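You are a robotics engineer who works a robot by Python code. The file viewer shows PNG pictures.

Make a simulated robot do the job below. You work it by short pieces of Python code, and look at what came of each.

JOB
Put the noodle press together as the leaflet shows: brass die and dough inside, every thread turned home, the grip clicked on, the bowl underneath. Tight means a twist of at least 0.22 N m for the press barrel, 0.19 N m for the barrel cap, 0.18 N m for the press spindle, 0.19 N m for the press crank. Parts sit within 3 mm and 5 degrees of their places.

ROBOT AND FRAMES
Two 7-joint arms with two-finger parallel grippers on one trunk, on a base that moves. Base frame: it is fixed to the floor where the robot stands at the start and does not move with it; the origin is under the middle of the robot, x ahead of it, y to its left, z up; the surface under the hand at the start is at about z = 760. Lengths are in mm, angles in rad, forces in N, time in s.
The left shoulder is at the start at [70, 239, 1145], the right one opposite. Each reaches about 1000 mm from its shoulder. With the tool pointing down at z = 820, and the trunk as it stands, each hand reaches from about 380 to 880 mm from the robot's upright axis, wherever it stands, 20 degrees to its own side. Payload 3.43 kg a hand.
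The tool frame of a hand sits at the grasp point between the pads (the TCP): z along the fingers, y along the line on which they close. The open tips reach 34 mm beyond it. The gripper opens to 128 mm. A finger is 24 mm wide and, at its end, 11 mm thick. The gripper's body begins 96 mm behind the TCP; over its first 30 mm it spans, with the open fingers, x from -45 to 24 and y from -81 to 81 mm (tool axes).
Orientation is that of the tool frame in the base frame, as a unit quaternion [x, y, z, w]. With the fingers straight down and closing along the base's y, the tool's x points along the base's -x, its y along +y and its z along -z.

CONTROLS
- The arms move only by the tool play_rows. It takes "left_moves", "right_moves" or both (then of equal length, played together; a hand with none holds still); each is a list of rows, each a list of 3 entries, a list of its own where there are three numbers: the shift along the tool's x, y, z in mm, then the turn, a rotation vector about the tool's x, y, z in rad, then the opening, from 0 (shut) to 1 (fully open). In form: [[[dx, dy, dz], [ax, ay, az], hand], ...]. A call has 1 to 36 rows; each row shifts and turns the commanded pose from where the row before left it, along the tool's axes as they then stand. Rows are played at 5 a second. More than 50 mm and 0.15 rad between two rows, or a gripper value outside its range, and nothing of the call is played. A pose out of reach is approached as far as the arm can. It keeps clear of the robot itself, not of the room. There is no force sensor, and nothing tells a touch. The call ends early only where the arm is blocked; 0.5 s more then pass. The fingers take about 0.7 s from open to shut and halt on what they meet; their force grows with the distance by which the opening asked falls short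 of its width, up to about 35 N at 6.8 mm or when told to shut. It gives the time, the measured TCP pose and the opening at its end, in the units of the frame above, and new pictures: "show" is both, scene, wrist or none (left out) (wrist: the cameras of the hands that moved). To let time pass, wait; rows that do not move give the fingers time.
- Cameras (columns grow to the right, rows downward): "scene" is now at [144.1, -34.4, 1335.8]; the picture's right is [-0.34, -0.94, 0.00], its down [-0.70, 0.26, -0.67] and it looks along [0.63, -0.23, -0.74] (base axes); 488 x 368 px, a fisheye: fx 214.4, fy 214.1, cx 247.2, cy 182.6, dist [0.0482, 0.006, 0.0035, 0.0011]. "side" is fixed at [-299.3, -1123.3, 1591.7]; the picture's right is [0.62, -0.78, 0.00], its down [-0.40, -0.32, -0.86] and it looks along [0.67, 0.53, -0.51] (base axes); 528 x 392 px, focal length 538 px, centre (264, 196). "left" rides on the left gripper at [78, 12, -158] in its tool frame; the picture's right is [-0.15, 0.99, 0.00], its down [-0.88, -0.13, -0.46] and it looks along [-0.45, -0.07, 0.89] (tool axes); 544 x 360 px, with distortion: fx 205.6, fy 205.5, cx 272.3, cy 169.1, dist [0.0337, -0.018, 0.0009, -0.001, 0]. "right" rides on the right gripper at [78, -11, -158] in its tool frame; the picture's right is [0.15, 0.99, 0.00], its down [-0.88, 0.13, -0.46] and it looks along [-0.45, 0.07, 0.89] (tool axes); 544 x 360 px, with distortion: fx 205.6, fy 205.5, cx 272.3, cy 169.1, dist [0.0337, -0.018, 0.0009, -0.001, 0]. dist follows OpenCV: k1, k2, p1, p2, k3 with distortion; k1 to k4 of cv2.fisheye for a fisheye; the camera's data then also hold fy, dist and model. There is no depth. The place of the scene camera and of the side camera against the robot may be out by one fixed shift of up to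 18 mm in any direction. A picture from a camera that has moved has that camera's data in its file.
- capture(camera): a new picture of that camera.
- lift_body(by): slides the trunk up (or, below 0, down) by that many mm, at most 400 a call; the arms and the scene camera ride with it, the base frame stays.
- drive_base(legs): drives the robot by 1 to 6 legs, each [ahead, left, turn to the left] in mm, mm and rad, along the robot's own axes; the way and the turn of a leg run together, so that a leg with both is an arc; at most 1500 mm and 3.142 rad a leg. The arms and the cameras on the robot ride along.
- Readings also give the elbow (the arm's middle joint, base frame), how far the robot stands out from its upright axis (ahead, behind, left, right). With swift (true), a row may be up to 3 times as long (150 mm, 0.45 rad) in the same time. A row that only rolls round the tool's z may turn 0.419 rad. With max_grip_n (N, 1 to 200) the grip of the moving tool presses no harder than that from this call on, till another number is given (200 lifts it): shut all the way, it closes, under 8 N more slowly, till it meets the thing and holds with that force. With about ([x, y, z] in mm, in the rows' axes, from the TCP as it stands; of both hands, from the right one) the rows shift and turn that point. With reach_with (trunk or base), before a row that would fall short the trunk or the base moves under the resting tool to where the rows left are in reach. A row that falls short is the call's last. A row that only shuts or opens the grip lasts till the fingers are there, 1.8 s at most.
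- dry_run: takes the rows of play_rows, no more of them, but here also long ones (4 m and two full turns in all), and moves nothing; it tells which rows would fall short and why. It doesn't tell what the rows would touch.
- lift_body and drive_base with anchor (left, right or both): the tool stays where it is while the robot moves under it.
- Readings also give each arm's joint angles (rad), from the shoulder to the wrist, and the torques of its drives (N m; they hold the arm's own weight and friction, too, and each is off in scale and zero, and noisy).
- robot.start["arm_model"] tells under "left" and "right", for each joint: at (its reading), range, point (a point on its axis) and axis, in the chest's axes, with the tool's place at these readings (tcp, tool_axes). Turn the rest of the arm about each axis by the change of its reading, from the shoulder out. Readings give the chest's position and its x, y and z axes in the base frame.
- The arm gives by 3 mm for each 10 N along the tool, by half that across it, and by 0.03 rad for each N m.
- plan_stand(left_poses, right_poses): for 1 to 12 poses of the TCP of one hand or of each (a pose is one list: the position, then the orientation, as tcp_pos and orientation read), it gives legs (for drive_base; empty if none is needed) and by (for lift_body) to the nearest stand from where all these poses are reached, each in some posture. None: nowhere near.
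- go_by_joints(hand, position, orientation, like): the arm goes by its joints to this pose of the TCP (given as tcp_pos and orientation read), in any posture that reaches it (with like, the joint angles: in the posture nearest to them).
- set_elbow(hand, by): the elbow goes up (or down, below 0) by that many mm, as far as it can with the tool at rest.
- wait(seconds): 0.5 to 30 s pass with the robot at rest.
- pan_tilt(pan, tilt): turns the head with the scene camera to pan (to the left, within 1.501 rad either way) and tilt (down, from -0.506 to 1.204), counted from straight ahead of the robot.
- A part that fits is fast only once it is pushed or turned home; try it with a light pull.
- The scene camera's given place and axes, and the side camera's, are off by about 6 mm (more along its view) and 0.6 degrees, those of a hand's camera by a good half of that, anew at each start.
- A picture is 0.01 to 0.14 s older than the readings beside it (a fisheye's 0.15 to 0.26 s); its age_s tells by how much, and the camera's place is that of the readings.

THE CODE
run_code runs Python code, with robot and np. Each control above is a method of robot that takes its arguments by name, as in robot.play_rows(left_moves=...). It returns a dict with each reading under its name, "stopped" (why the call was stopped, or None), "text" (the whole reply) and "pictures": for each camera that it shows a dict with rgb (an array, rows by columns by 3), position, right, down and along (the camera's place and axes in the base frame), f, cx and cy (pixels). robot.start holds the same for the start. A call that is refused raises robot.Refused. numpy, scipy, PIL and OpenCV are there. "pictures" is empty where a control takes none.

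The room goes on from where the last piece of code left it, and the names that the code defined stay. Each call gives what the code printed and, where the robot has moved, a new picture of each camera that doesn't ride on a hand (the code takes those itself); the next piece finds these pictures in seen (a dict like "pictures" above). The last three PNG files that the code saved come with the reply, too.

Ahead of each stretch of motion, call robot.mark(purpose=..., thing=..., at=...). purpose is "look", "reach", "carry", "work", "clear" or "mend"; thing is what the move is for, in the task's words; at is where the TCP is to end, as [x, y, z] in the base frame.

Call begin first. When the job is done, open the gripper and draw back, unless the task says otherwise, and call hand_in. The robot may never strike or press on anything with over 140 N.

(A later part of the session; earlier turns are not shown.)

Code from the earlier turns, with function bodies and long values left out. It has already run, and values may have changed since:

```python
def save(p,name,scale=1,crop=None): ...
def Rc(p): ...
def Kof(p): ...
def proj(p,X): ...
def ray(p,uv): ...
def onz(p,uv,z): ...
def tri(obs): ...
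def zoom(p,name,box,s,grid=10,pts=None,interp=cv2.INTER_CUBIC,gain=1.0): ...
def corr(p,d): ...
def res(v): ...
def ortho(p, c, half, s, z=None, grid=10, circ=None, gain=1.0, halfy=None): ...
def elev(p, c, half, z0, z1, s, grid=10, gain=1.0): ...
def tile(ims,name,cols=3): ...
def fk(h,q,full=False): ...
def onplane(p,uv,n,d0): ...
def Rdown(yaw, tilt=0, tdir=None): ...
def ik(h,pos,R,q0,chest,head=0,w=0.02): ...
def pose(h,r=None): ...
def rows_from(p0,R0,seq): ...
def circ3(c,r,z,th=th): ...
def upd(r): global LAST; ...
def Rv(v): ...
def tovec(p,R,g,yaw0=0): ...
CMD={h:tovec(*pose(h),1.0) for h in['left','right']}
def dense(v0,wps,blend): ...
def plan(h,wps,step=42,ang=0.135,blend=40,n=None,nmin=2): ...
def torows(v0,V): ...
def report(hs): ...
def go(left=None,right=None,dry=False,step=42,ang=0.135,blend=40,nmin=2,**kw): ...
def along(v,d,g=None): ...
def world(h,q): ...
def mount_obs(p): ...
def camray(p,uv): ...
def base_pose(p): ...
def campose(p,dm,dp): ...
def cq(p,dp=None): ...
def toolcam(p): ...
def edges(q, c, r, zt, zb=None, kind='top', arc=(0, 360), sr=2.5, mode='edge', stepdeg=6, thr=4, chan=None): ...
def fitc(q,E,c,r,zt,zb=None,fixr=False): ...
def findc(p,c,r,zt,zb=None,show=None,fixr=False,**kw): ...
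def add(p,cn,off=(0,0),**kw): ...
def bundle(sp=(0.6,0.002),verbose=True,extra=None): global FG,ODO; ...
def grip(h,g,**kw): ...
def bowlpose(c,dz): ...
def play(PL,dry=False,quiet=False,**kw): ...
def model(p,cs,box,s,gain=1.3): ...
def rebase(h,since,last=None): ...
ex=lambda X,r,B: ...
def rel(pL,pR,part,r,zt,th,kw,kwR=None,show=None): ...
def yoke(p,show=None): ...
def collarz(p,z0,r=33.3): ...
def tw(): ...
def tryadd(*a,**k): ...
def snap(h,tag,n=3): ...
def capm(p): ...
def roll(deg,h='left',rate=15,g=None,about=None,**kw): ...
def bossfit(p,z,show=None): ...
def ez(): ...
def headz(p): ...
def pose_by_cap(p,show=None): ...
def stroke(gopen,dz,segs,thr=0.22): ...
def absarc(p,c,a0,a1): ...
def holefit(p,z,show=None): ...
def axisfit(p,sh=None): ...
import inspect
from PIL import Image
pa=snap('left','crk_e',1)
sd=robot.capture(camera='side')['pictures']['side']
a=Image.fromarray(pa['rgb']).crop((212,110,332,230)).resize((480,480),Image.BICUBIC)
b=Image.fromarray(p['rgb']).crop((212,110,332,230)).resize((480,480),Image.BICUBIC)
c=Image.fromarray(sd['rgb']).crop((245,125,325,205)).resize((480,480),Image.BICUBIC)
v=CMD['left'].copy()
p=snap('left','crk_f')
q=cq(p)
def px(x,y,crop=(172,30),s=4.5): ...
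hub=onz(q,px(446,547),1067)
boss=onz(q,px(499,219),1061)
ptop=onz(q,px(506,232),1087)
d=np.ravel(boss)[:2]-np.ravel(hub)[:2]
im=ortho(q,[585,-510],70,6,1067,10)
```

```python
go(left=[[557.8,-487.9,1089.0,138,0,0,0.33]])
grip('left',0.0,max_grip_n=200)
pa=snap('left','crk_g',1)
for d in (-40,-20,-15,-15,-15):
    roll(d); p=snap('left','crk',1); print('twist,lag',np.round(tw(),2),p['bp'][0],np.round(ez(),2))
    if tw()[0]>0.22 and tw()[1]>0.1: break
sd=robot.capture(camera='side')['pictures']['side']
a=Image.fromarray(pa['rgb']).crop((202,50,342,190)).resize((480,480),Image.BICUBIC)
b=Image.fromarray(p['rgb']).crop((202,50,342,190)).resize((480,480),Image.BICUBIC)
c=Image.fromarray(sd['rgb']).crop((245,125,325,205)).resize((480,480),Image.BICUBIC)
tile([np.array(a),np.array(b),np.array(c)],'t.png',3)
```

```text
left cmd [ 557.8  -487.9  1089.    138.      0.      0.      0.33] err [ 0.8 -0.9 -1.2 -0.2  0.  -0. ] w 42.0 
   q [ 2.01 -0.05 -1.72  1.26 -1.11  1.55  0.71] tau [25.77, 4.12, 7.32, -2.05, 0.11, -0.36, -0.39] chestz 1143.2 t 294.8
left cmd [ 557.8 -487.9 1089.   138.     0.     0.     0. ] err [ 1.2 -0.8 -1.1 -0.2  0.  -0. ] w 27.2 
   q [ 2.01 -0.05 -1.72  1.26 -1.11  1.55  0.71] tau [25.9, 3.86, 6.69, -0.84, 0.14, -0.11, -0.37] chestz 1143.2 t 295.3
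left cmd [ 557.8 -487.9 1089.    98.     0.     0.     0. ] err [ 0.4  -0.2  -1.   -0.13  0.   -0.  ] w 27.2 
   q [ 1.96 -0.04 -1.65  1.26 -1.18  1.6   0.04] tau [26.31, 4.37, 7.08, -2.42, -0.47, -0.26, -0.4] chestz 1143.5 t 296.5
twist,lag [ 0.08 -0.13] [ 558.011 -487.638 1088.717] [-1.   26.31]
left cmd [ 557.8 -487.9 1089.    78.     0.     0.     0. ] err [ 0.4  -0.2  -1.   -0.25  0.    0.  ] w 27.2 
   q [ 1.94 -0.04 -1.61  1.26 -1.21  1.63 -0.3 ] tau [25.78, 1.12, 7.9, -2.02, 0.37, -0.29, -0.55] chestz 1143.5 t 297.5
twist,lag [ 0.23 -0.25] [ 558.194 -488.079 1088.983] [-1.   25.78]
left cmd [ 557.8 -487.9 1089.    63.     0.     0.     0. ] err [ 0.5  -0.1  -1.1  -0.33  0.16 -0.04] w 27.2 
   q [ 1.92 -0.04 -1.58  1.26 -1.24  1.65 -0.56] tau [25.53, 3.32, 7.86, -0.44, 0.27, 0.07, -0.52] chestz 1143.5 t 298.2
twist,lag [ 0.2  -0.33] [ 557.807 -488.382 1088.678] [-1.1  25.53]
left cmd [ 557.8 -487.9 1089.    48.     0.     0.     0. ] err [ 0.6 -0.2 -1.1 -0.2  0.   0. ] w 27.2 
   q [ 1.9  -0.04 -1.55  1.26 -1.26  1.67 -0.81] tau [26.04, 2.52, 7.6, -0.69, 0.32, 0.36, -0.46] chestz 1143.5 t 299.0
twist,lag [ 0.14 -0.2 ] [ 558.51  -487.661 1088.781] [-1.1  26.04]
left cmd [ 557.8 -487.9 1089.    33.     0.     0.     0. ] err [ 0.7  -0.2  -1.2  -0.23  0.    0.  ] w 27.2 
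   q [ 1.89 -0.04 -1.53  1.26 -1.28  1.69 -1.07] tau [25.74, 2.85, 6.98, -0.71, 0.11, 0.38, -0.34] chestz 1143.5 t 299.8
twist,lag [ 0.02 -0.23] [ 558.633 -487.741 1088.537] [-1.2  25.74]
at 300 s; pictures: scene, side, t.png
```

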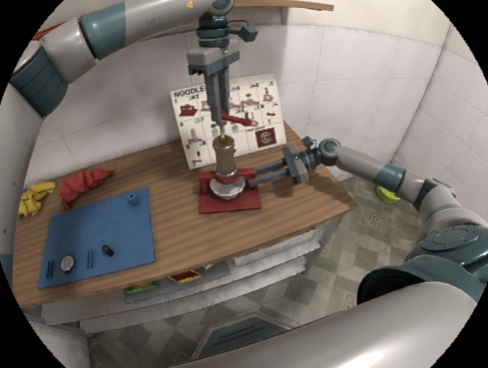

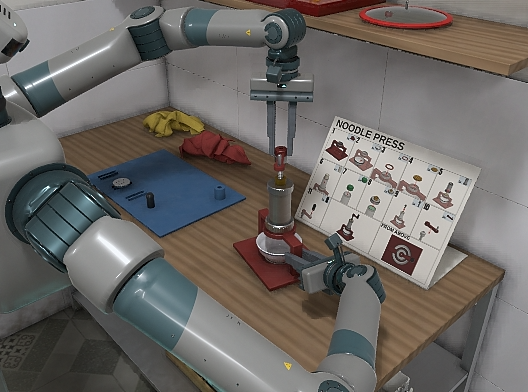

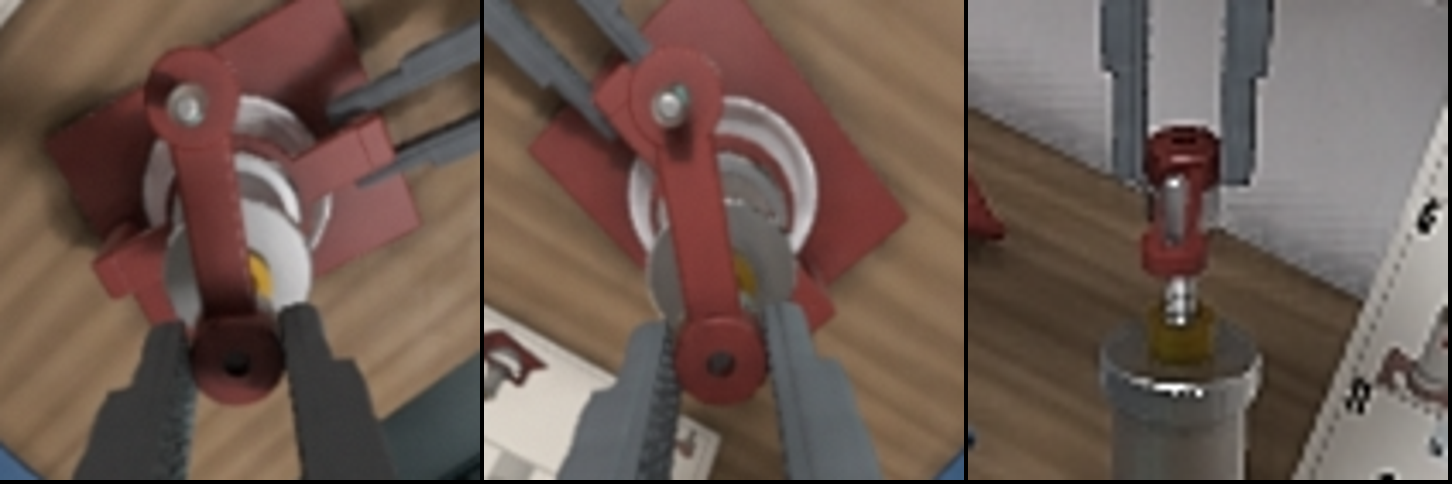

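```python
for d in (-36,-34,-33):
    roll(d); p=snap('left','crk',1); print('twist,lag',np.round(tw(),2),p['bp'][0],np.round(ez(),2))
    if tw()[0]>0.22 and tw()[1]>0.1: break
sd=robot.capture(camera='side')['pictures']['side']
b=Image.fromarray(p['rgb']).crop((202,50,342,190)).resize((480,480),Image.BICUBIC)
c=Image.fromarray(sd['rgb']).crop((235,125,315,205)).resize((640,640),Image.BICUBIC)
tile([np.array(b),np.array(c)],'t.png',2)
```

```text
left cmd [ 557.8 -487.9 1089.    -3.     0.     0.     0. ] err [ 0.8  -0.5  -1.3  -0.09  0.    0.  ] w 27.2 
   q [ 1.86 -0.04 -1.49  1.26 -1.31  1.71 -1.69] tau [27.68, 4.26, 8.75, 0.07, -0.12, 0.2, -0.4] chestz 1144.6 t 301.0
twist,lag [ 0.08 -0.09] [ 558.768 -487.429 1088.812] [-1.3  27.68]
left cmd [ 557.8 -487.9 1089.   -37.     0.     0.     0. ] err [ 0.7 -0.7 -1.4 -0.2  0.   0. ] w 27.2 
   q [ 1.83 -0.05 -1.45  1.26 -1.35  1.75 -2.27] tau [27.75, 3.1, 8.51, -0.93, 0.01, 0.25, -0.35] chestz 1144.6 t 302.2
twist,lag [ 0.03 -0.2 ] [ 559.032 -488.242 1088.587] [-1.4  27.75]
left cmd [ 557.8 -487.9 1089.   -70.     0.     0.     0. ] err [ 1.4  -0.6  -1.1  -0.21 -0.16 -0.03] w 27.2 
   q [ 1.81 -0.05 -1.41  1.26 -1.39  1.78 -2.84] tau [27.79, 3.48, 8.34, 0.2, -0.04, 0.24, -0.47] chestz 1144.5 t 303.4
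twist,lag [ 0.15 -0.21] [ 558.814 -488.516 1088.445] [-1.1  27.79]
at 303 s; pictures: scene, side, t.png
```

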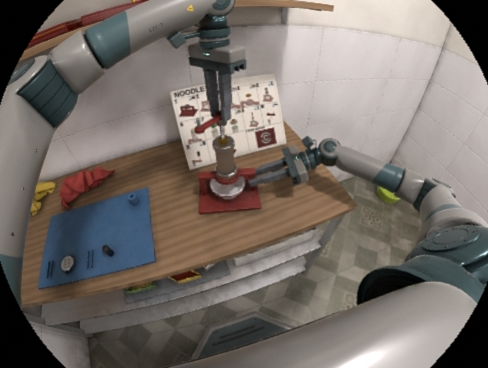

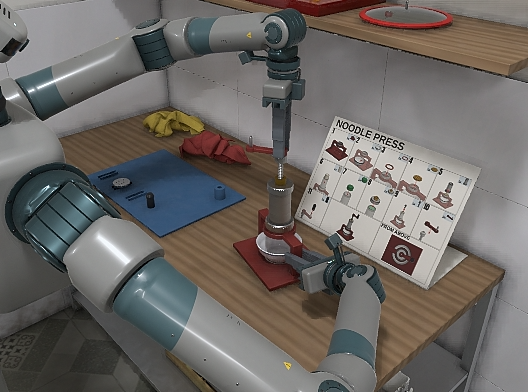

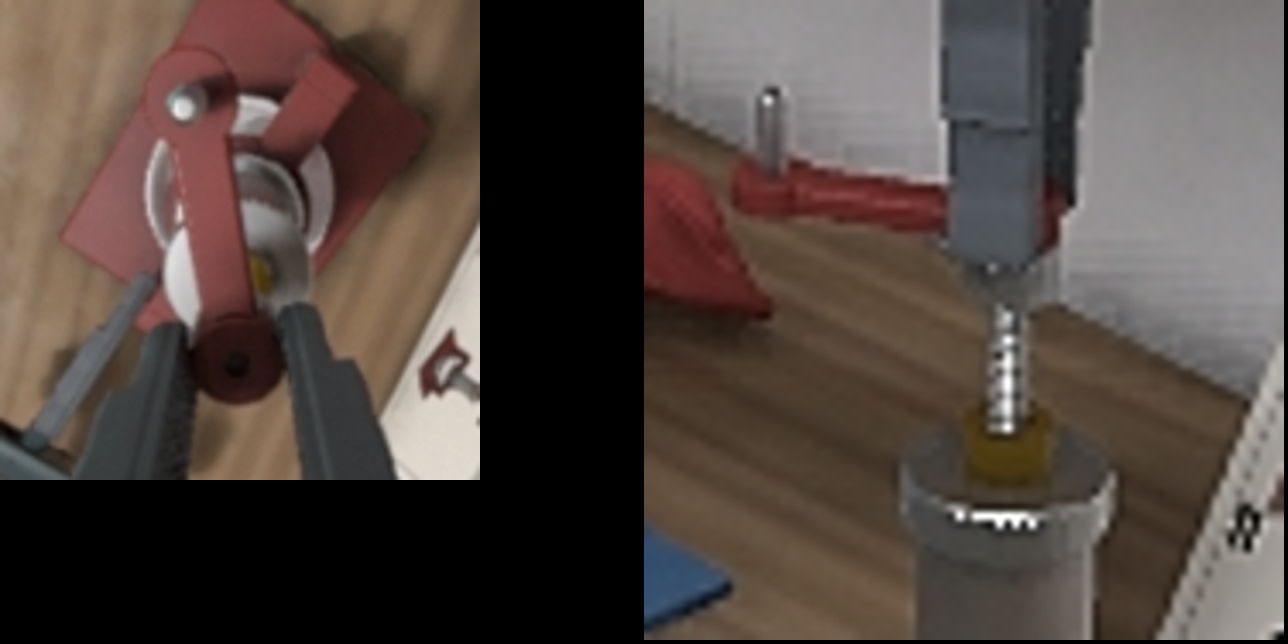

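```python
for Y in (262,268,274,280,286):
    deg=Y-CMD['left'][3]; n=int(np.ceil(deg/22))
    rows=[[[0,0,-11],[0,0,0],0.33]]+[[[0,0,0],[0,0,float(np.radians(-deg/n))],0.33]]*n
    print(Y,robot.dry_run(left_moves=rows)['text'][:400])
print([j['range'] for j in robot.start['arm_model']['left']['joints']] if 'joints' in robot.start['arm_model']['left'] else robot.start['arm_model']['left'])
q=cq(p)
def px2(x,y,crop,s): return np.array([crop[0]+(x+0.5)/s-0.5,crop[1]+(y+0.5)/s-0.5])
hub=onz(q,px2(237,362,(202,50),480/140),1066); pt=onz(q,px2(182,106,(202,50),480/140),1086)
d=pt[:2]-hub[:2]; print(hub,pt,np.degrees(np.arctan2(d[1],d[0])),np.linalg.norm(d))
```

```text
262 every row is in reach
268 every row is in reach
274 every row is in reach
280 every row is in reach
286 every row is in reach
{'at': [1.71967, 0.37402, -1.37323, 1.66522, -1.40708, 1.80537, -1.81706], 'range': [[-1.15192, 2.96706], [-0.40143, 2.56563], [-2.56563, 2.56563], [0.03491, 2.51327], [-2.86234, 2.86234], [-2.00713, 2.00713], [-3.00197, 3.00197]], 'point': [[65.9, 164.7, 0.4], [65.9, 240.9, 0.3], [184.1, 287.8, 18.4], [470.6, 367.7, 68.8], [526.9, 275.2, 99.5], [581.0, 59.4, 153.4], [581.3, 59.3, 98.4]], 'axis': [[0.0, -1.0, 0.0012], [-0.1519, 0.0012, 0.9884], [-0.9201, -0.3655, -0.141], [0.2199, -0.1839, -0.958], [-0.2361, 0.9428, -0.2352], [0.9697, 0.2442, 0.0056], [-0.0061, 0.0014, 1.0]], 'slides': [False, False, False, False, False, False, False], 'tcp': [582.4, 59.1, -82.6], 'tool_axes': [[-1.0, -0.0004, -0.0061], [-0.0004, 1.0, -0.0014], [0.0061, -0.0014, -1.0]]}
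[ 558.692 -487.725 1066.   ] [ 533.717 -422.323 1086.   ] 110.90058479634686 70.00760706298553
at 303 s; pictures: scene, side
```

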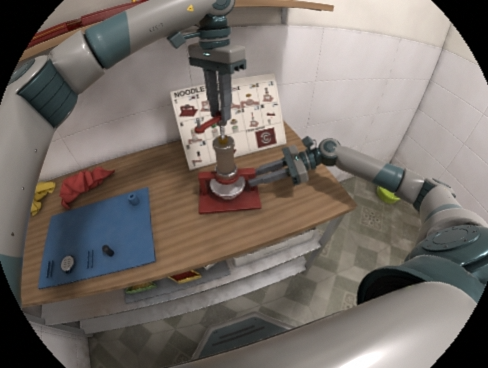

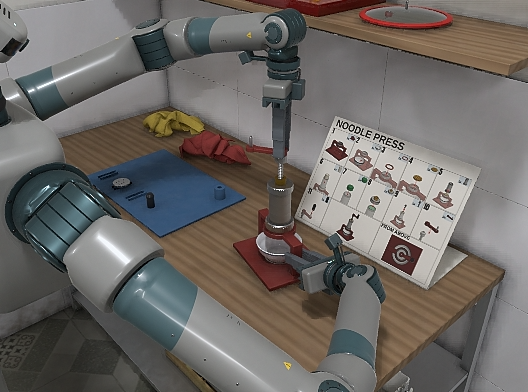

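```python
grip('left',0.33)
v=CMD['left'].copy(); v[2]=1100.5
play({'left':np.array([v])})
roll(280-CMD['left'][3],rate=22)
p=snap('left','crk_h'); print(p['bp'][0])
v=CMD['left'].copy(); v[:3]=[557.7,-487.9,1088.3]
Image.fromarray(p['rgb']).crop((172,30,372,230)).resize((900,900),Image.BICUBIC).save('l.png')
```

```text
left cmd [ 557.8  -487.9  1089.    -70.      0.      0.      0.33] err [ 1.3  -1.6  -0.1  -0.21 -0.19  0.13] w 42.1 
   q [ 1.81 -0.05 -1.41  1.26 -1.38  1.78 -2.84] tau [26.59, 1.48, 7.77, 1.04, 0.08, -0.29, -0.33] chestz 1144.6 t 304.1
left cmd [ 557.8  -487.9  1100.5   -70.      0.      0.      0.33] err [ 1.6  -0.5  -1.5  -0.21 -0.19  0.13] w 42.1 
   q [ 1.83 -0.06 -1.4   1.25 -1.38  1.79 -2.85] tau [26.89, 2.06, 7.81, 0.26, 0.01, -0.12, -0.32] chestz 1144.6 t 304.7
left cmd [ 557.8  -487.9  1100.5   280.      0.      0.      0.33] err [ 1.4   0.8  -1.9  -0.18 -0.16 -0.01] w 42.1 
   q [ 2.26 -0.14 -2.13  1.25 -0.68  1.31  2.97] tau [24.78, 7.24, 3.73, -4.63, 0.05, -0.36, -0.39] chestz 1144.5 t 308.6
[ 558.419 -487.812 1099.672]
at 309 s; pictures: scene, side, l.png
```

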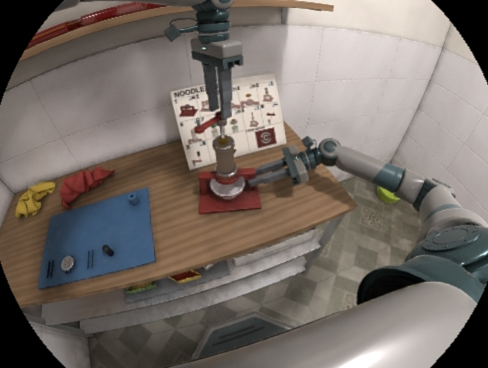

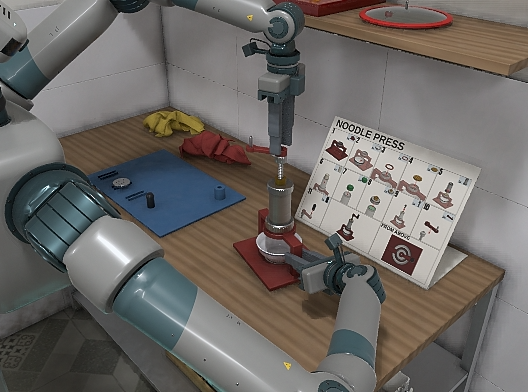

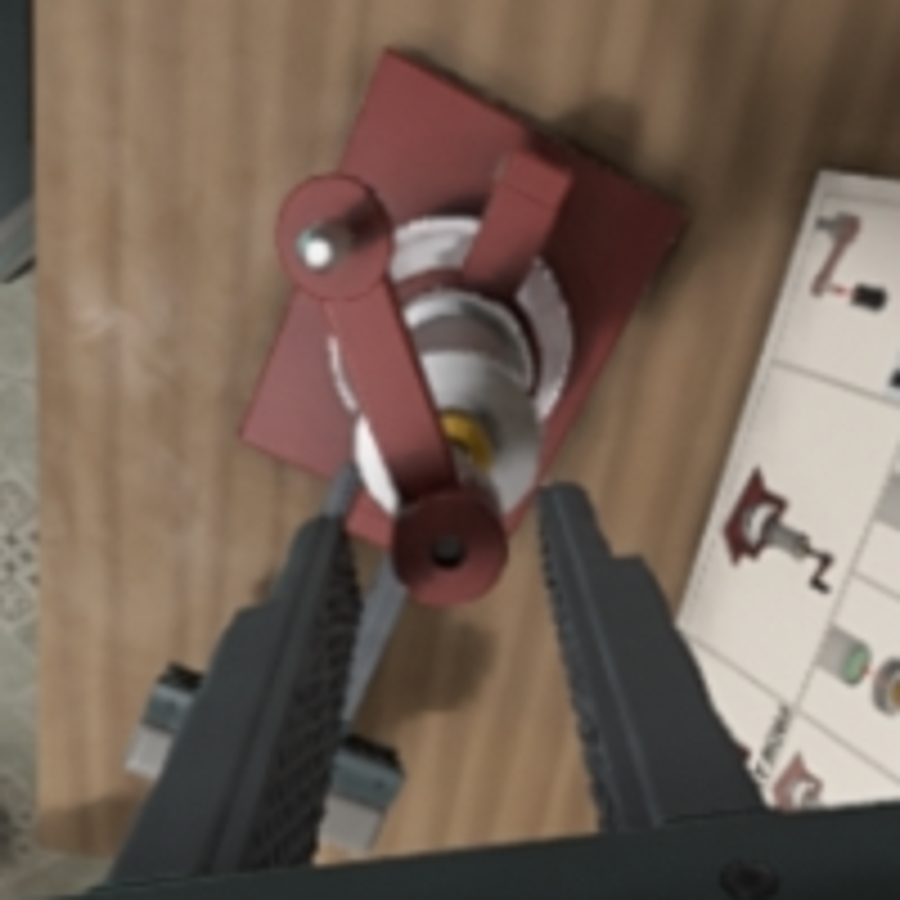

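```python
v=CMD['left'].copy(); v[:3]=[557.5,-488.1,1089.0]
play({'left':np.array([v])})
grip('left',0.0,max_grip_n=200)
pa=snap('left','crk_i',1)
for d in (-40,-45,-45,-45,-35,-12,-12):
    roll(d); p=snap('left','crk',1); print('twist,lag',np.round(tw(),2),p['bp'][0],np.round(ez(),2))
    if tw()[0]>0.25 and tw()[1]>0.1: break
sd=robot.capture(camera='side')['pictures']['side']
a=Image.fromarray(pa['rgb']).crop((202,50,342,190)).resize((480,480),Image.BICUBIC)
b=Image.fromarray(p['rgb']).crop((202,50,342,190)).resize((480,480),Image.BICUBIC)
c=Image.fromarray(sd['rgb']).crop((245,125,325,205)).resize((480,480),Image.BICUBIC)
tile([np.array(a),np.array(b),np.array(c)],'t.png',3)
```

```text
left cmd [ 557.5  -488.1  1089.    280.      0.      0.      0.33] err [ 1.3   1.5   0.8  -0.18 -0.25  0.06] w 42.1 
   q [ 2.26 -0.14 -2.13  1.26 -0.69  1.29  2.98] tau [23.34, 6.71, 4.22, -4.25, 0.08, -0.31, -0.28] chestz 1144.5 t 309.3
left cmd [ 557.5 -488.1 1089.   280.     0.     0.     0. ] err [ 1.6   0.7  -0.5  -0.18 -0.18  0.15] w 26.7 
   q [ 2.26 -0.14 -2.13  1.26 -0.69  1.29  2.98] tau [23.51, 7.01, 4.65, -4.95, 0.07, -0.37, -0.33] chestz 1144.5 t 309.9
left cmd [ 557.5 -488.1 1089.   240.     0.     0.     0. ] err [ 2.    0.8  -0.6   0.    0.1   0.06] w 26.6 
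   q [ 2.18 -0.1  -2.    1.26 -0.83  1.36  2.37] tau [24.7, 5.52, 5.81, -3.48, 0.6, -0.26, -0.39] chestz 1144.5 t 311.1
twist,lag [0.07 0.  ] [ 559.304 -488.163 1089.859] [-0.6 24.7]
left cmd [ 557.5 -488.1 1089.   195.     0.     0.     0. ] err [ 2.5  -1.4  -0.1  -0.3   0.11  0.01] w 26.6 
   q [ 2.1  -0.07 -1.87  1.26 -0.97  1.44  1.64] tau [24.54, 3.72, 5.9, -3.14, 0.33, 0.18, -0.44] chestz 1144.5 t 312.4
twist,lag [ 0.12 -0.3 ] [ 559.511 -489.365 1089.852] [-0.1  24.54]
left cmd [ 557.5 -488.1 1089.   150.     0.     0.     0. ] err [ 2.2  -1.9  -0.2  -0.02  0.44 -0.12] w 26.6 
   q [ 2.03 -0.05 -1.75  1.27 -1.08  1.52  0.92] tau [25.8, 3.76, 6.81, -0.19, 1.07, 0.34, -0.43] chestz 1144.5 t 313.6
twist,lag [ 0.11 -0.02] [ 558.969 -489.004 1089.253] [-0.2 25.8]
left cmd [ 557.5 -488.1 1089.   105.     0.     0.     0. ] err [ 2.1  -1.1  -0.5  -0.05  0.18 -0.14] w 26.6 
   q [ 1.97 -0.04 -1.67  1.27 -1.16  1.58  0.16] tau [25.7, 3.27, 7.0, -1.9, 0.32, 0.16, -0.38] chestz 1145.4 t 314.8
twist,lag [ 0.06 -0.05] [ 559.253 -489.028 1088.89 ] [-0.5 25.7]
left cmd [ 557.5 -488.1 1089.    70.     0.     0.     0. ] err [ 2.   -0.7  -0.6   0.21 -0.12 -0.23] w 26.6 
   q [ 1.93 -0.04 -1.6   1.27 -1.22  1.63 -0.43] tau [29.05, 3.94, 8.29, -1.35, 0.07, -0.27, -0.57] chestz 1145.3 t 316.5
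twist,lag [0.25 0.21] [ 558.581 -488.712 1088.576] [-0.6  29.05]
left cmd [ 557.5 -488.1 1089.    58.     0.     0.     0. ] err [ 2.   -0.8  -2.3   0.57 -0.26 -0.01] w 26.6 
   q [ 1.91 -0.04 -1.57  1.26 -1.24  1.65 -0.63] tau [30.14, 2.53, 9.72, -2.58, 0.35, -0.23, -0.79] chestz 1145.3 t 317.8
twist,lag [0.47 0.57] [ 559.233 -487.846 1087.925] [-2.3  30.14]
at 318 s; pictures: scene, side, t.png
```

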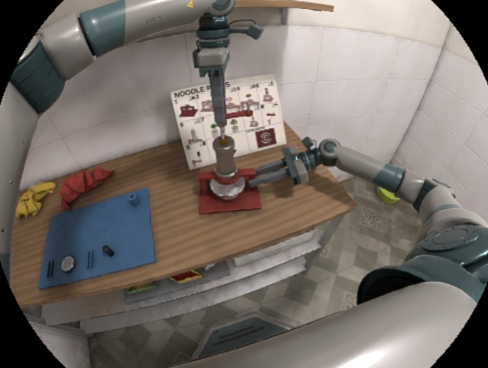

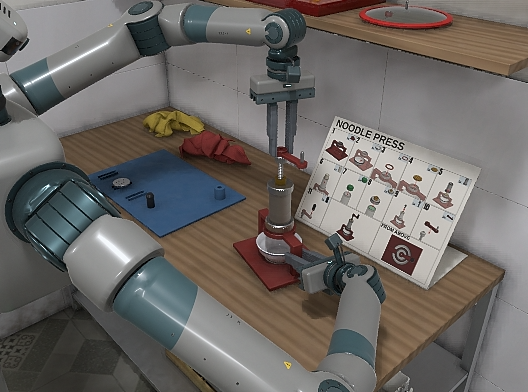

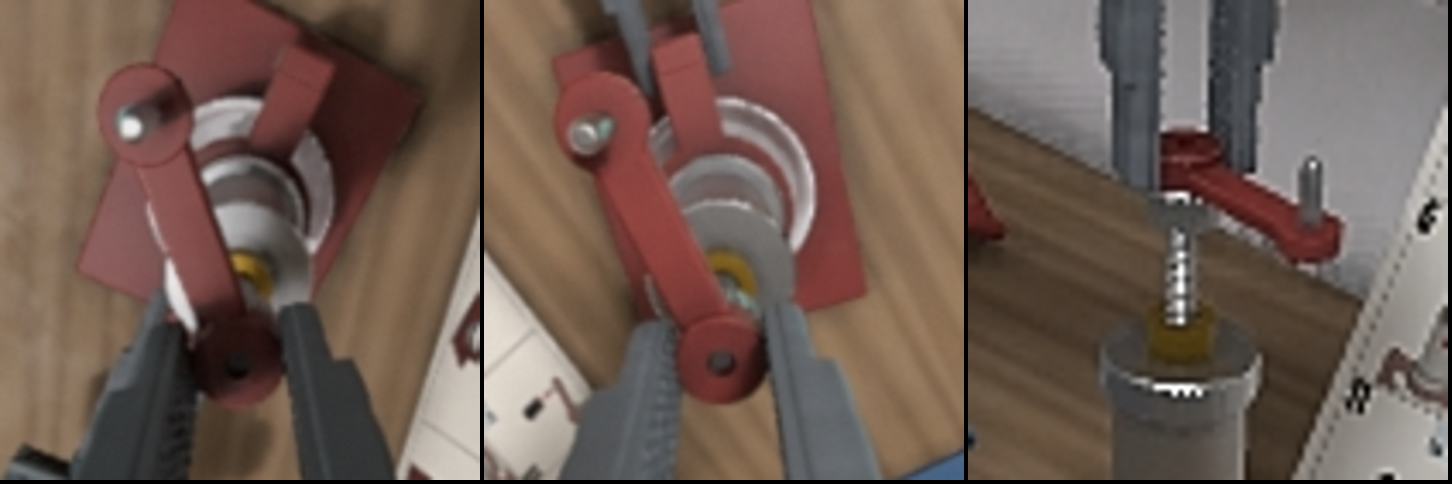

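```python
robot.mark(purpose='clear',thing='press crank',at=[557,-488,1135])
pt0=snap('left','pin0')
grip('left',0.36)
pt1=snap('left','pin1')
go(left=[[556.5,-486,1135,58,0,0,0.36]])
pt2=snap('left','pin2')
sd=robot.capture(camera='side')['pictures']['side']
a=Image.fromarray(pt1['rgb']).crop((202,50,342,190)).resize((700,700),Image.BICUBIC)
b=Image.fromarray(pt2['rgb']).crop((202,50,342,190)).resize((700,700),Image.BICUBIC)
tile([np.array(a),np.array(b)],'t.png',2)
Image.fromarray(sd['rgb']).crop((245,125,325,205)).resize((800,800),Image.BICUBIC).save('sd.png')
```

```text
left cmd [ 557.5  -488.1  1089.     58.      0.      0.      0.36] err [ 2.2  -0.7   1.3  -0.36 -0.16  0.05] w 46.5 
   q [ 1.91 -0.04 -1.57  1.26 -1.24  1.66 -0.65] tau [25.86, 3.49, 7.1, -0.59, 0.11, -0.45, -0.3] chestz 1145.3 t 319.3
left cmd [ 556.5  -486.   1135.     58.      0.      0.      0.36] err [ 0.    0.9   1.2  -0.36 -0.16  0.05] w 46.5 
   q [ 1.97 -0.05 -1.54  1.2  -1.2   1.72 -0.68] tau [26.45, 2.82, 7.7, -0.97, 0.21, -0.17, -0.35] chestz 1145.3 t 320.3
at 320 s; pictures: scene, side, t.png, sd.png
```

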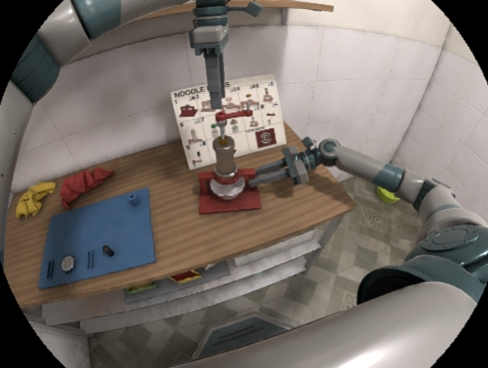

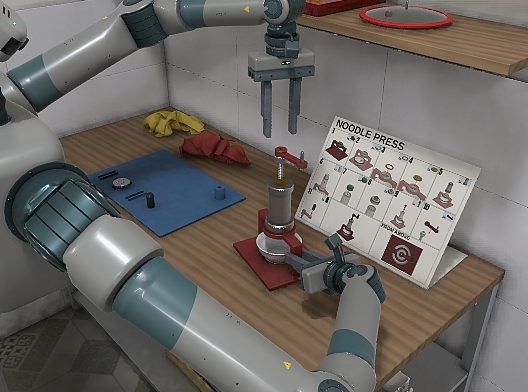

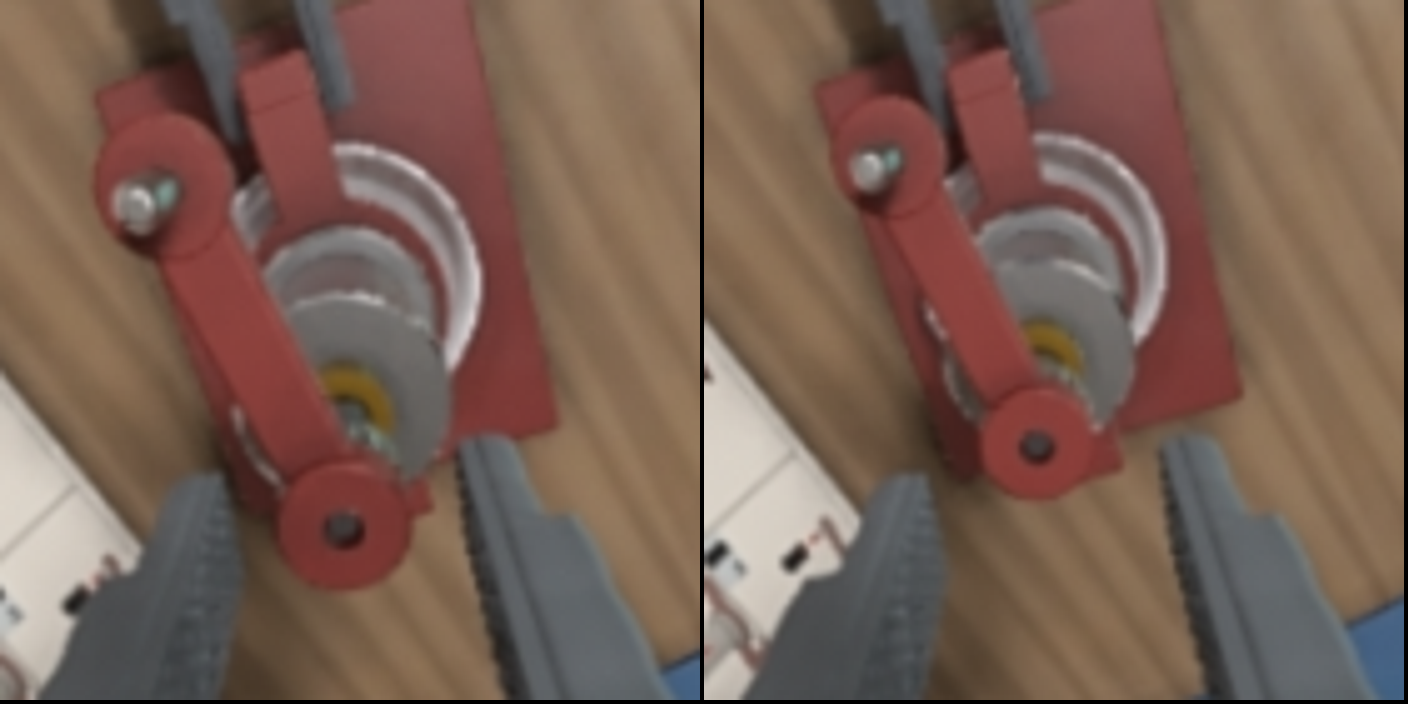

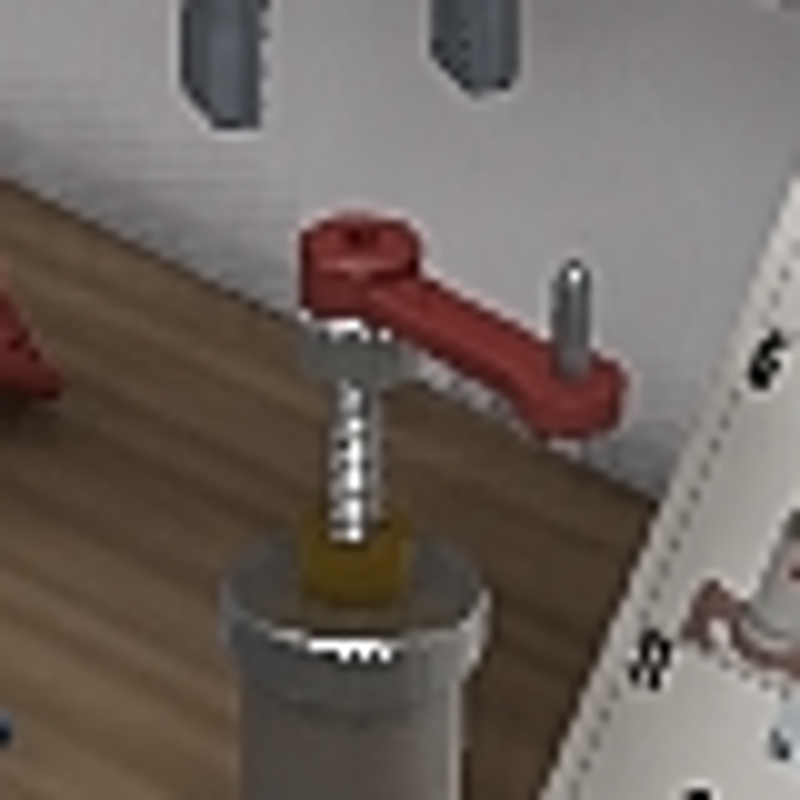

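```python
sh=[]
for nm,pp,hubpx,bosspx,toppx in (('pt1',pt1,(344,528),(164,186),(135,203)),('pt2',pt2,(1037-704,446),(888-704,156),(868-704,170))):
    q=cq(pp)
    f=lambda xy: px2(xy[0],xy[1],(202,50),5.0)
    hub=onz(q,f(hubpx),1066); boss=onz(q,f(bosspx),1060); top=onz(q,f(toppx),1086)
    print(nm,pp['bp'][0],hub,boss,top)
    E,vh,e=findc(pp,hub,13.7,1066,arc=(60,300),show=sh); print(' hub',vh,np.std(e) if hasattr(e,'__len__') else e)
    E,vb,e=findc(pp,boss,12,1060,arc=(0,360),show=sh); print(' boss',vb,np.std(e) if hasattr(e,'__len__') else e)
    d=vb[:2]-vh[:2]; print(' dir',np.degrees(np.arctan2(d[1],d[0])),np.linalg.norm(d))
tile([np.array(s) for s in sh],'t.png',4)
wps=[[552,-400,1135,58,0,0,0.36],[530,-130,960,58,0,0,0.36],[522.5,-58.2,880,58,0,0,0.36]]
go(left=wps,dry=True,blend=80)
```

```text
pt1 [ 558.651 -487.911 1089.848] [ 558.653 -488.256 1066.   ] [ 541.454 -556.228 1060.   ] [ 541.715 -556.402 1086.   ]
 hub [ 558.76  -487.728   13.456] 0.1811324265502533
 boss [ 541.782 -555.886   12.545] 0.19112571576592732
 dir -103.98791426234229 70.24060833879632
pt2 [ 556.663 -484.89  1136.312] [ 557.85  -488.095 1066.   ] [ 540.575 -556.368 1060.   ] [ 541.233 -555.978 1086.   ]
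 hub [ 558.518 -487.567   13.279] 0.3023033984436587
 boss [ 540.767 -555.533   12.38 ] 0.23087211989845255
 dir -104.63685965551544 70.24545766964061
14 rows every row is in reach
at 320 s; pictures: scene, side, t.png
```

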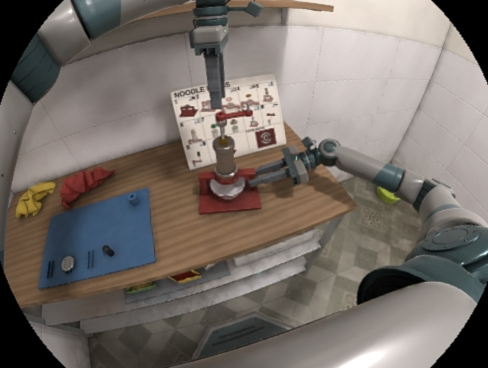

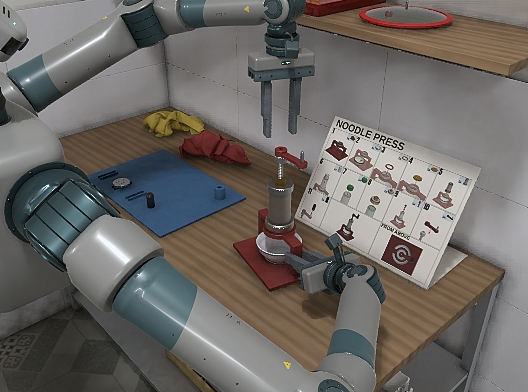

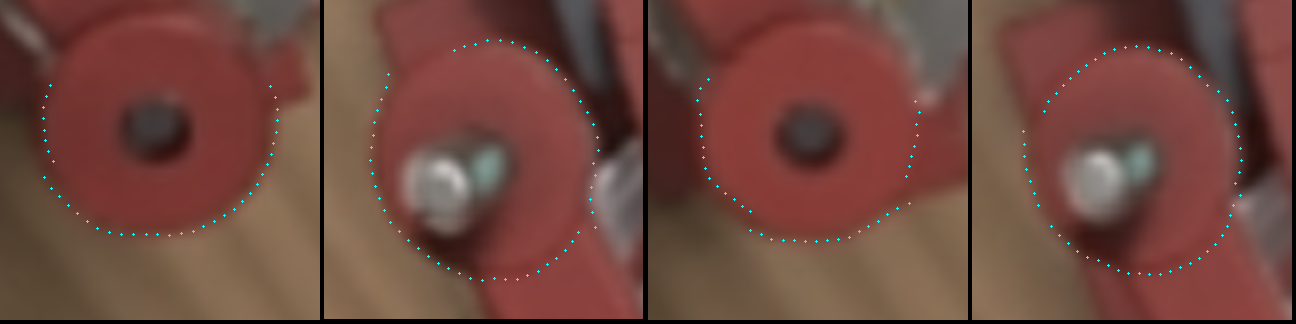

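```python
PIN=np.array([541.4,-556.1])
robot.mark(purpose='reach',thing='grip',at=[523,-58,817])
go(left=[[552,-400,1135,58,0,0,0.36],[530,-130,960,58,0,0,0.36],[522.5,-58.2,870,58,0,0,0.36]],blend=80)
pg=snap('left','grip0'); print(pg['bp'][0])
q=cq(pg)
a=Image.fromarray(pg['rgb']).crop((212,70,332,190)).resize((720,720),Image.BICUBIC)
e=elev(q,[523.2,-58.5],30,755,835,9,gain=1.8)
tile([np.array(a),e],'t.png',2)
```

```text
left cmd [522.5  -58.2  870.    58.     0.     0.     0.36] err [ 3.6   1.1   0.2  -0.36 -0.16  0.05] w 46.5 
   q [ 1.64  1.01 -1.77  2.19 -1.62  1.44 -0.78] tau [18.44, -1.46, 7.67, 2.13, 0.24, -0.16, -0.32] chestz 1144.1 t 324.3
[526.609 -57.421 870.98 ]
at 324 s; pictures: scene, side, t.png
```

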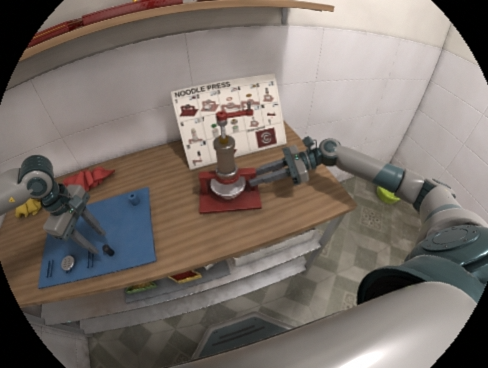

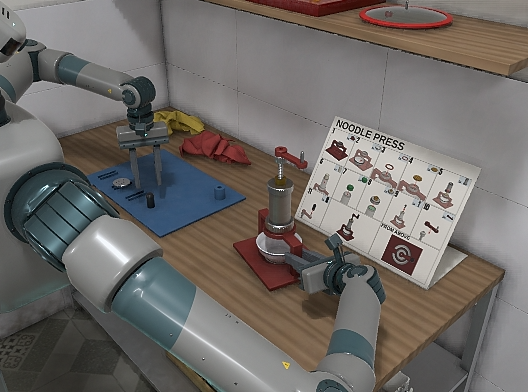

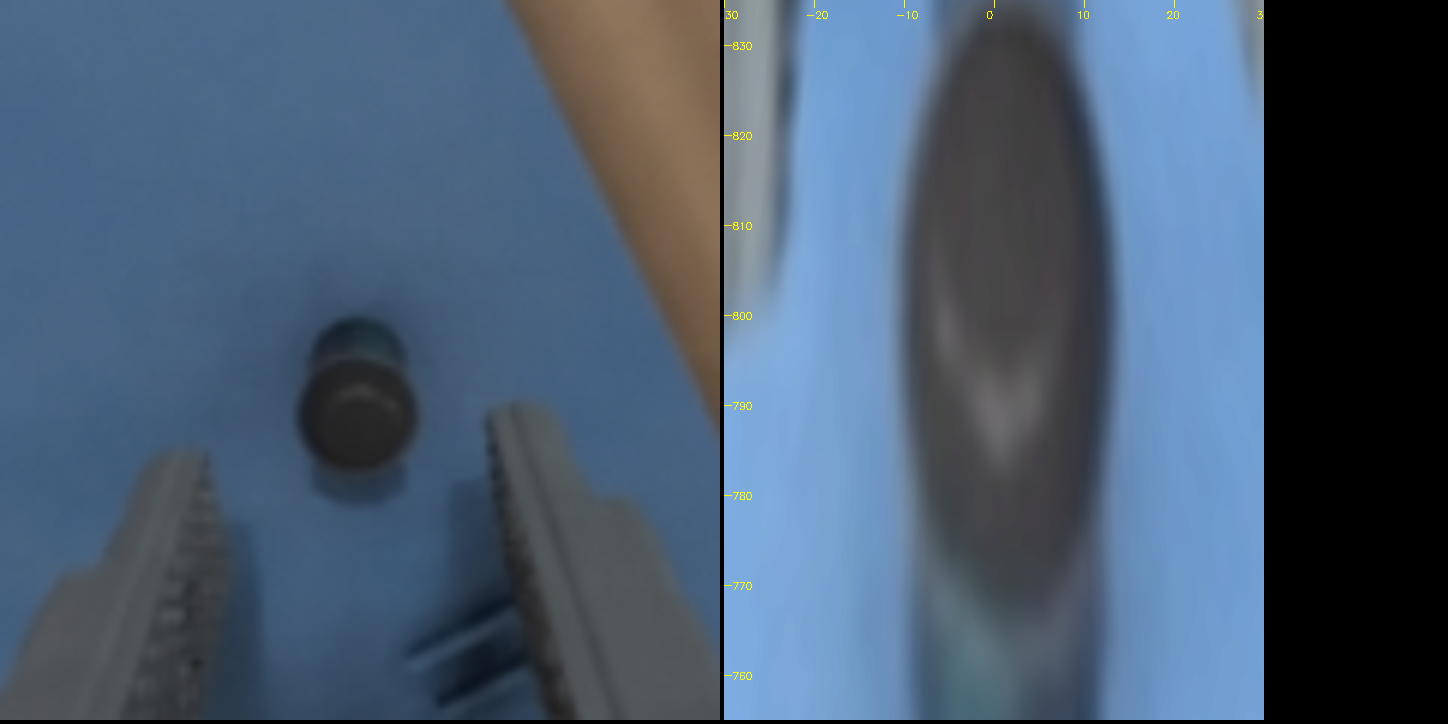

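```python
sh=[]
f=lambda x,y: px2(x,y,(212,70),6.0)
top=onz(q,f(357,415),803); print('knob',top)
for z in (798,803,808):
    E,v,e=findc(pg,onz(q,f(357,415),z),11.3,z,arc=(70,290),mode='up',show=sh if z==803 else None); print(z,v,np.std(e))
E,v,e=findc(pg,[524,-59],10,766.6,arc=(-75,75),mode='up',show=sh); print('base',v,np.std(e))
for r in (9.5,10,10.5):
    E,v,e=findc(pg,[524,-59],r,766.6,arc=(-75,75),mode='up',fixr=True); print('base',v,np.std(e))
pr=snap('right','g'); 
print(proj(cq(pr),[[524,-59,767],[524,-59,810]]))
ee=elev(cq(pr),[524,-59],40,750,830,8,gain=1.5)
sd=robot.capture(camera='side')['pictures']['side']
tile([np.array(s) for s in sh]+[ee,np.array(Image.fromarray(sd['rgb']).crop((130,180,170,220)).resize((640,640),Image.BICUBIC))],'t.png',2)
Image.fromarray(pt2['rgb']).crop((120,100,240,220)).resize((840,840),Image.BICUBIC).save('lf.png')
```

```text
knob [524.625 -59.079 803.   ]
798 [525.704 -57.943  12.128] 0.0
803 [524.566 -59.228  11.902] 0.0
808 [523.493 -60.486  11.637] 0.0
base [524.931 -58.478  10.87 ] 0.0
base [523.74  -59.545   9.5  ] 0.0
base [524.157 -59.142  10.   ] 0.0
base [524.588 -58.8    10.5  ] 0.0
[[199.974  40.732]
 [197.735  21.001]]
at 324 s; pictures: t.png, lf.png
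```

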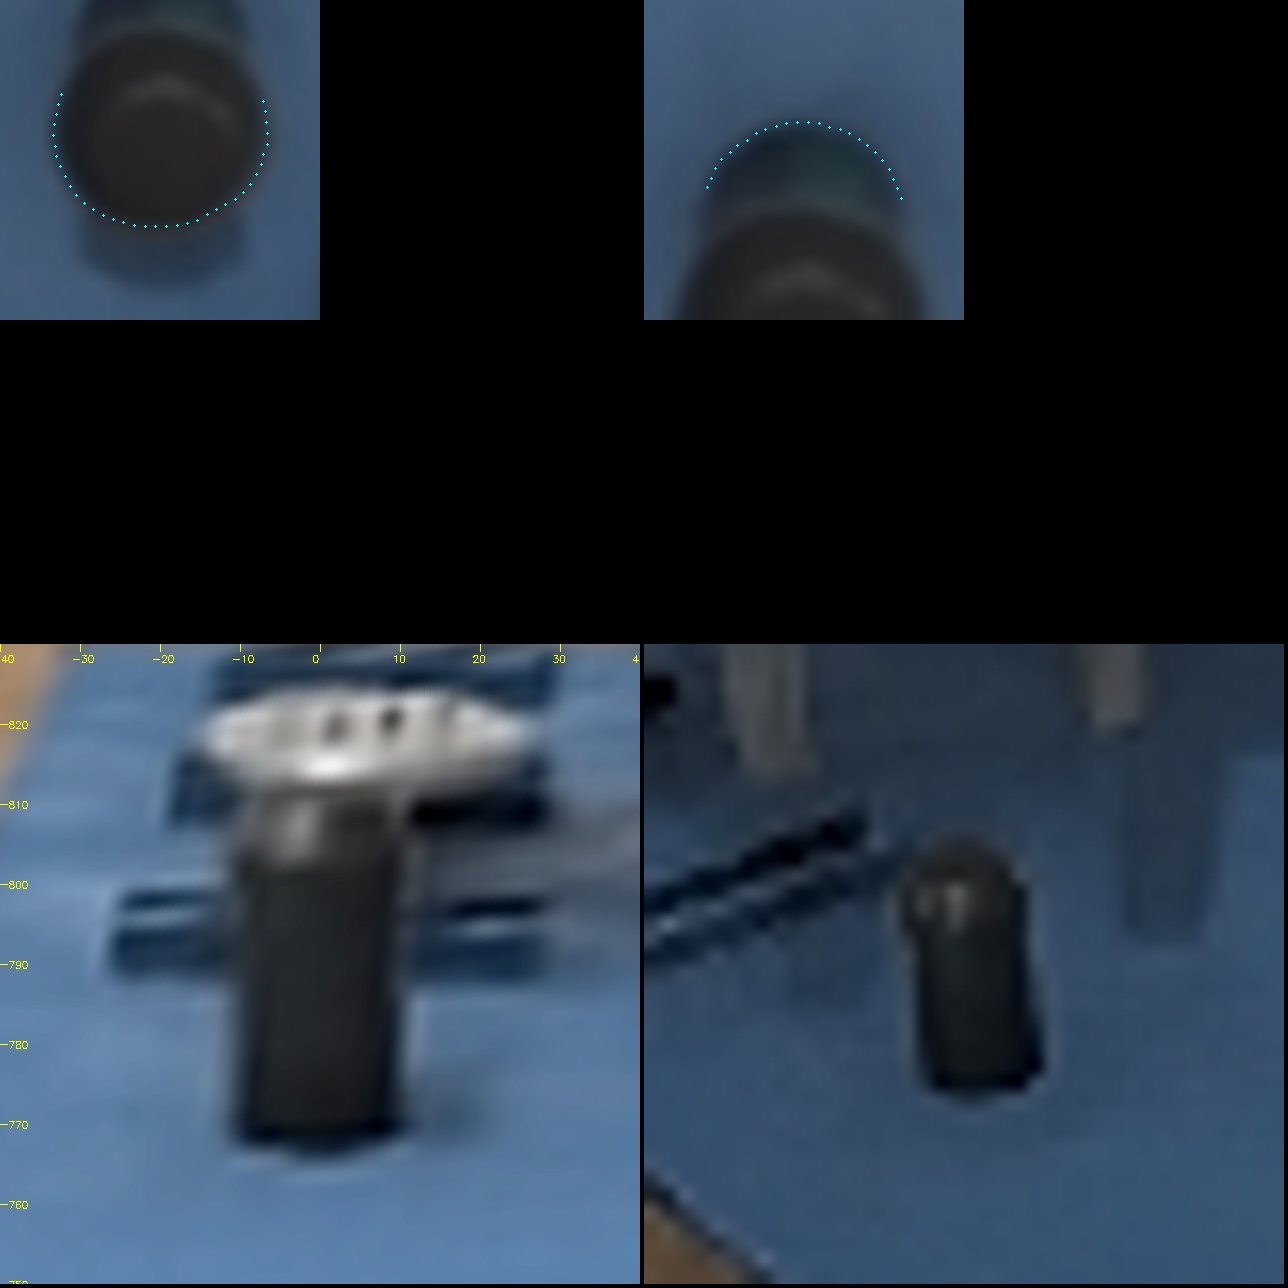

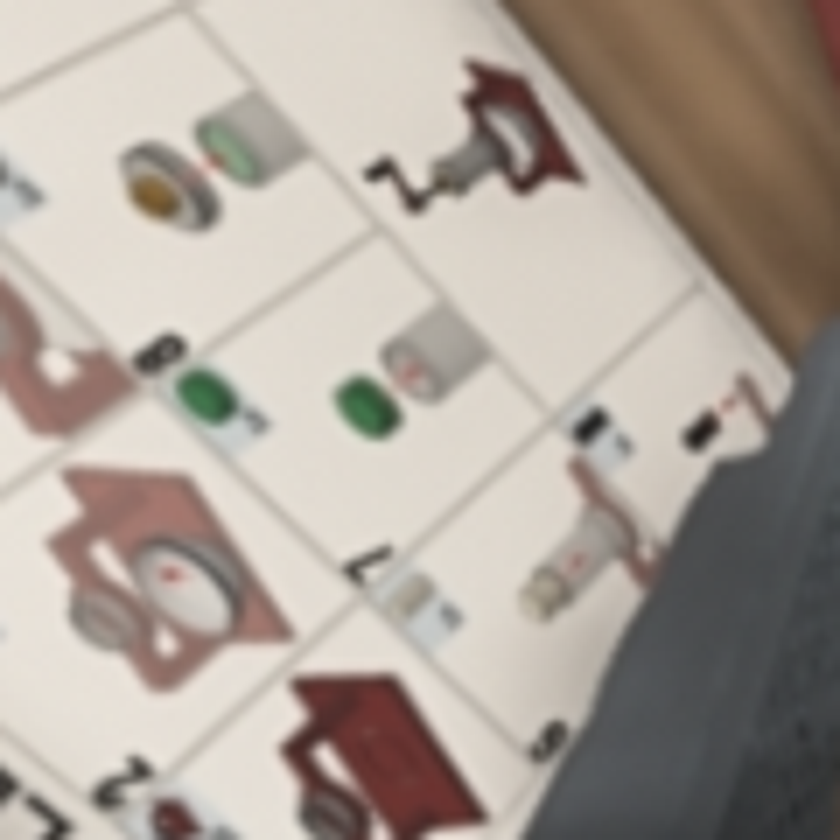

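```python
go(left=[[522.0,-59.6,832,58,0,0,0.33]])
def gripfit(pp,c0,show=None):
    E,vk,e=findc(pp,c0,11.8,802,arc=(70,290),mode='up',show=show)
    E,vb,e=findc(pp,c0,10.7,766.6,arc=(-70,70),mode='up',fixr=True,show=show)
    return vk,vb
pg1=snap('left','grip1'); sh=[]
vk,vb=gripfit(pg1,[524.7,-58.9],sh); print(pg1['bp'][0],vk,vb)
a=Image.fromarray(pg1['rgb']).crop((212,90,332,210)).resize((480,480),Image.BICUBIC)
tile([np.array(a)]+[np.array(s) for s in sh],'t.png',3)
```

```text
left cmd [522.   -59.6  832.    58.     0.     0.     0.33] err [ 3.    1.   -1.3  -0.26 -0.1  -0.06] w 42.5 
   q [ 1.57  1.   -1.81  2.18 -1.71  1.37 -0.77] tau [19.12, -1.08, 7.57, 2.57, 0.14, -0.41, -0.35] chestz 1147.7 t 325.7
[525.228 -58.862 831.384] [524.291 -57.566  12.049] [524.275 -57.51   10.7  ]
at 326 s; pictures: scene, side, t.png
```

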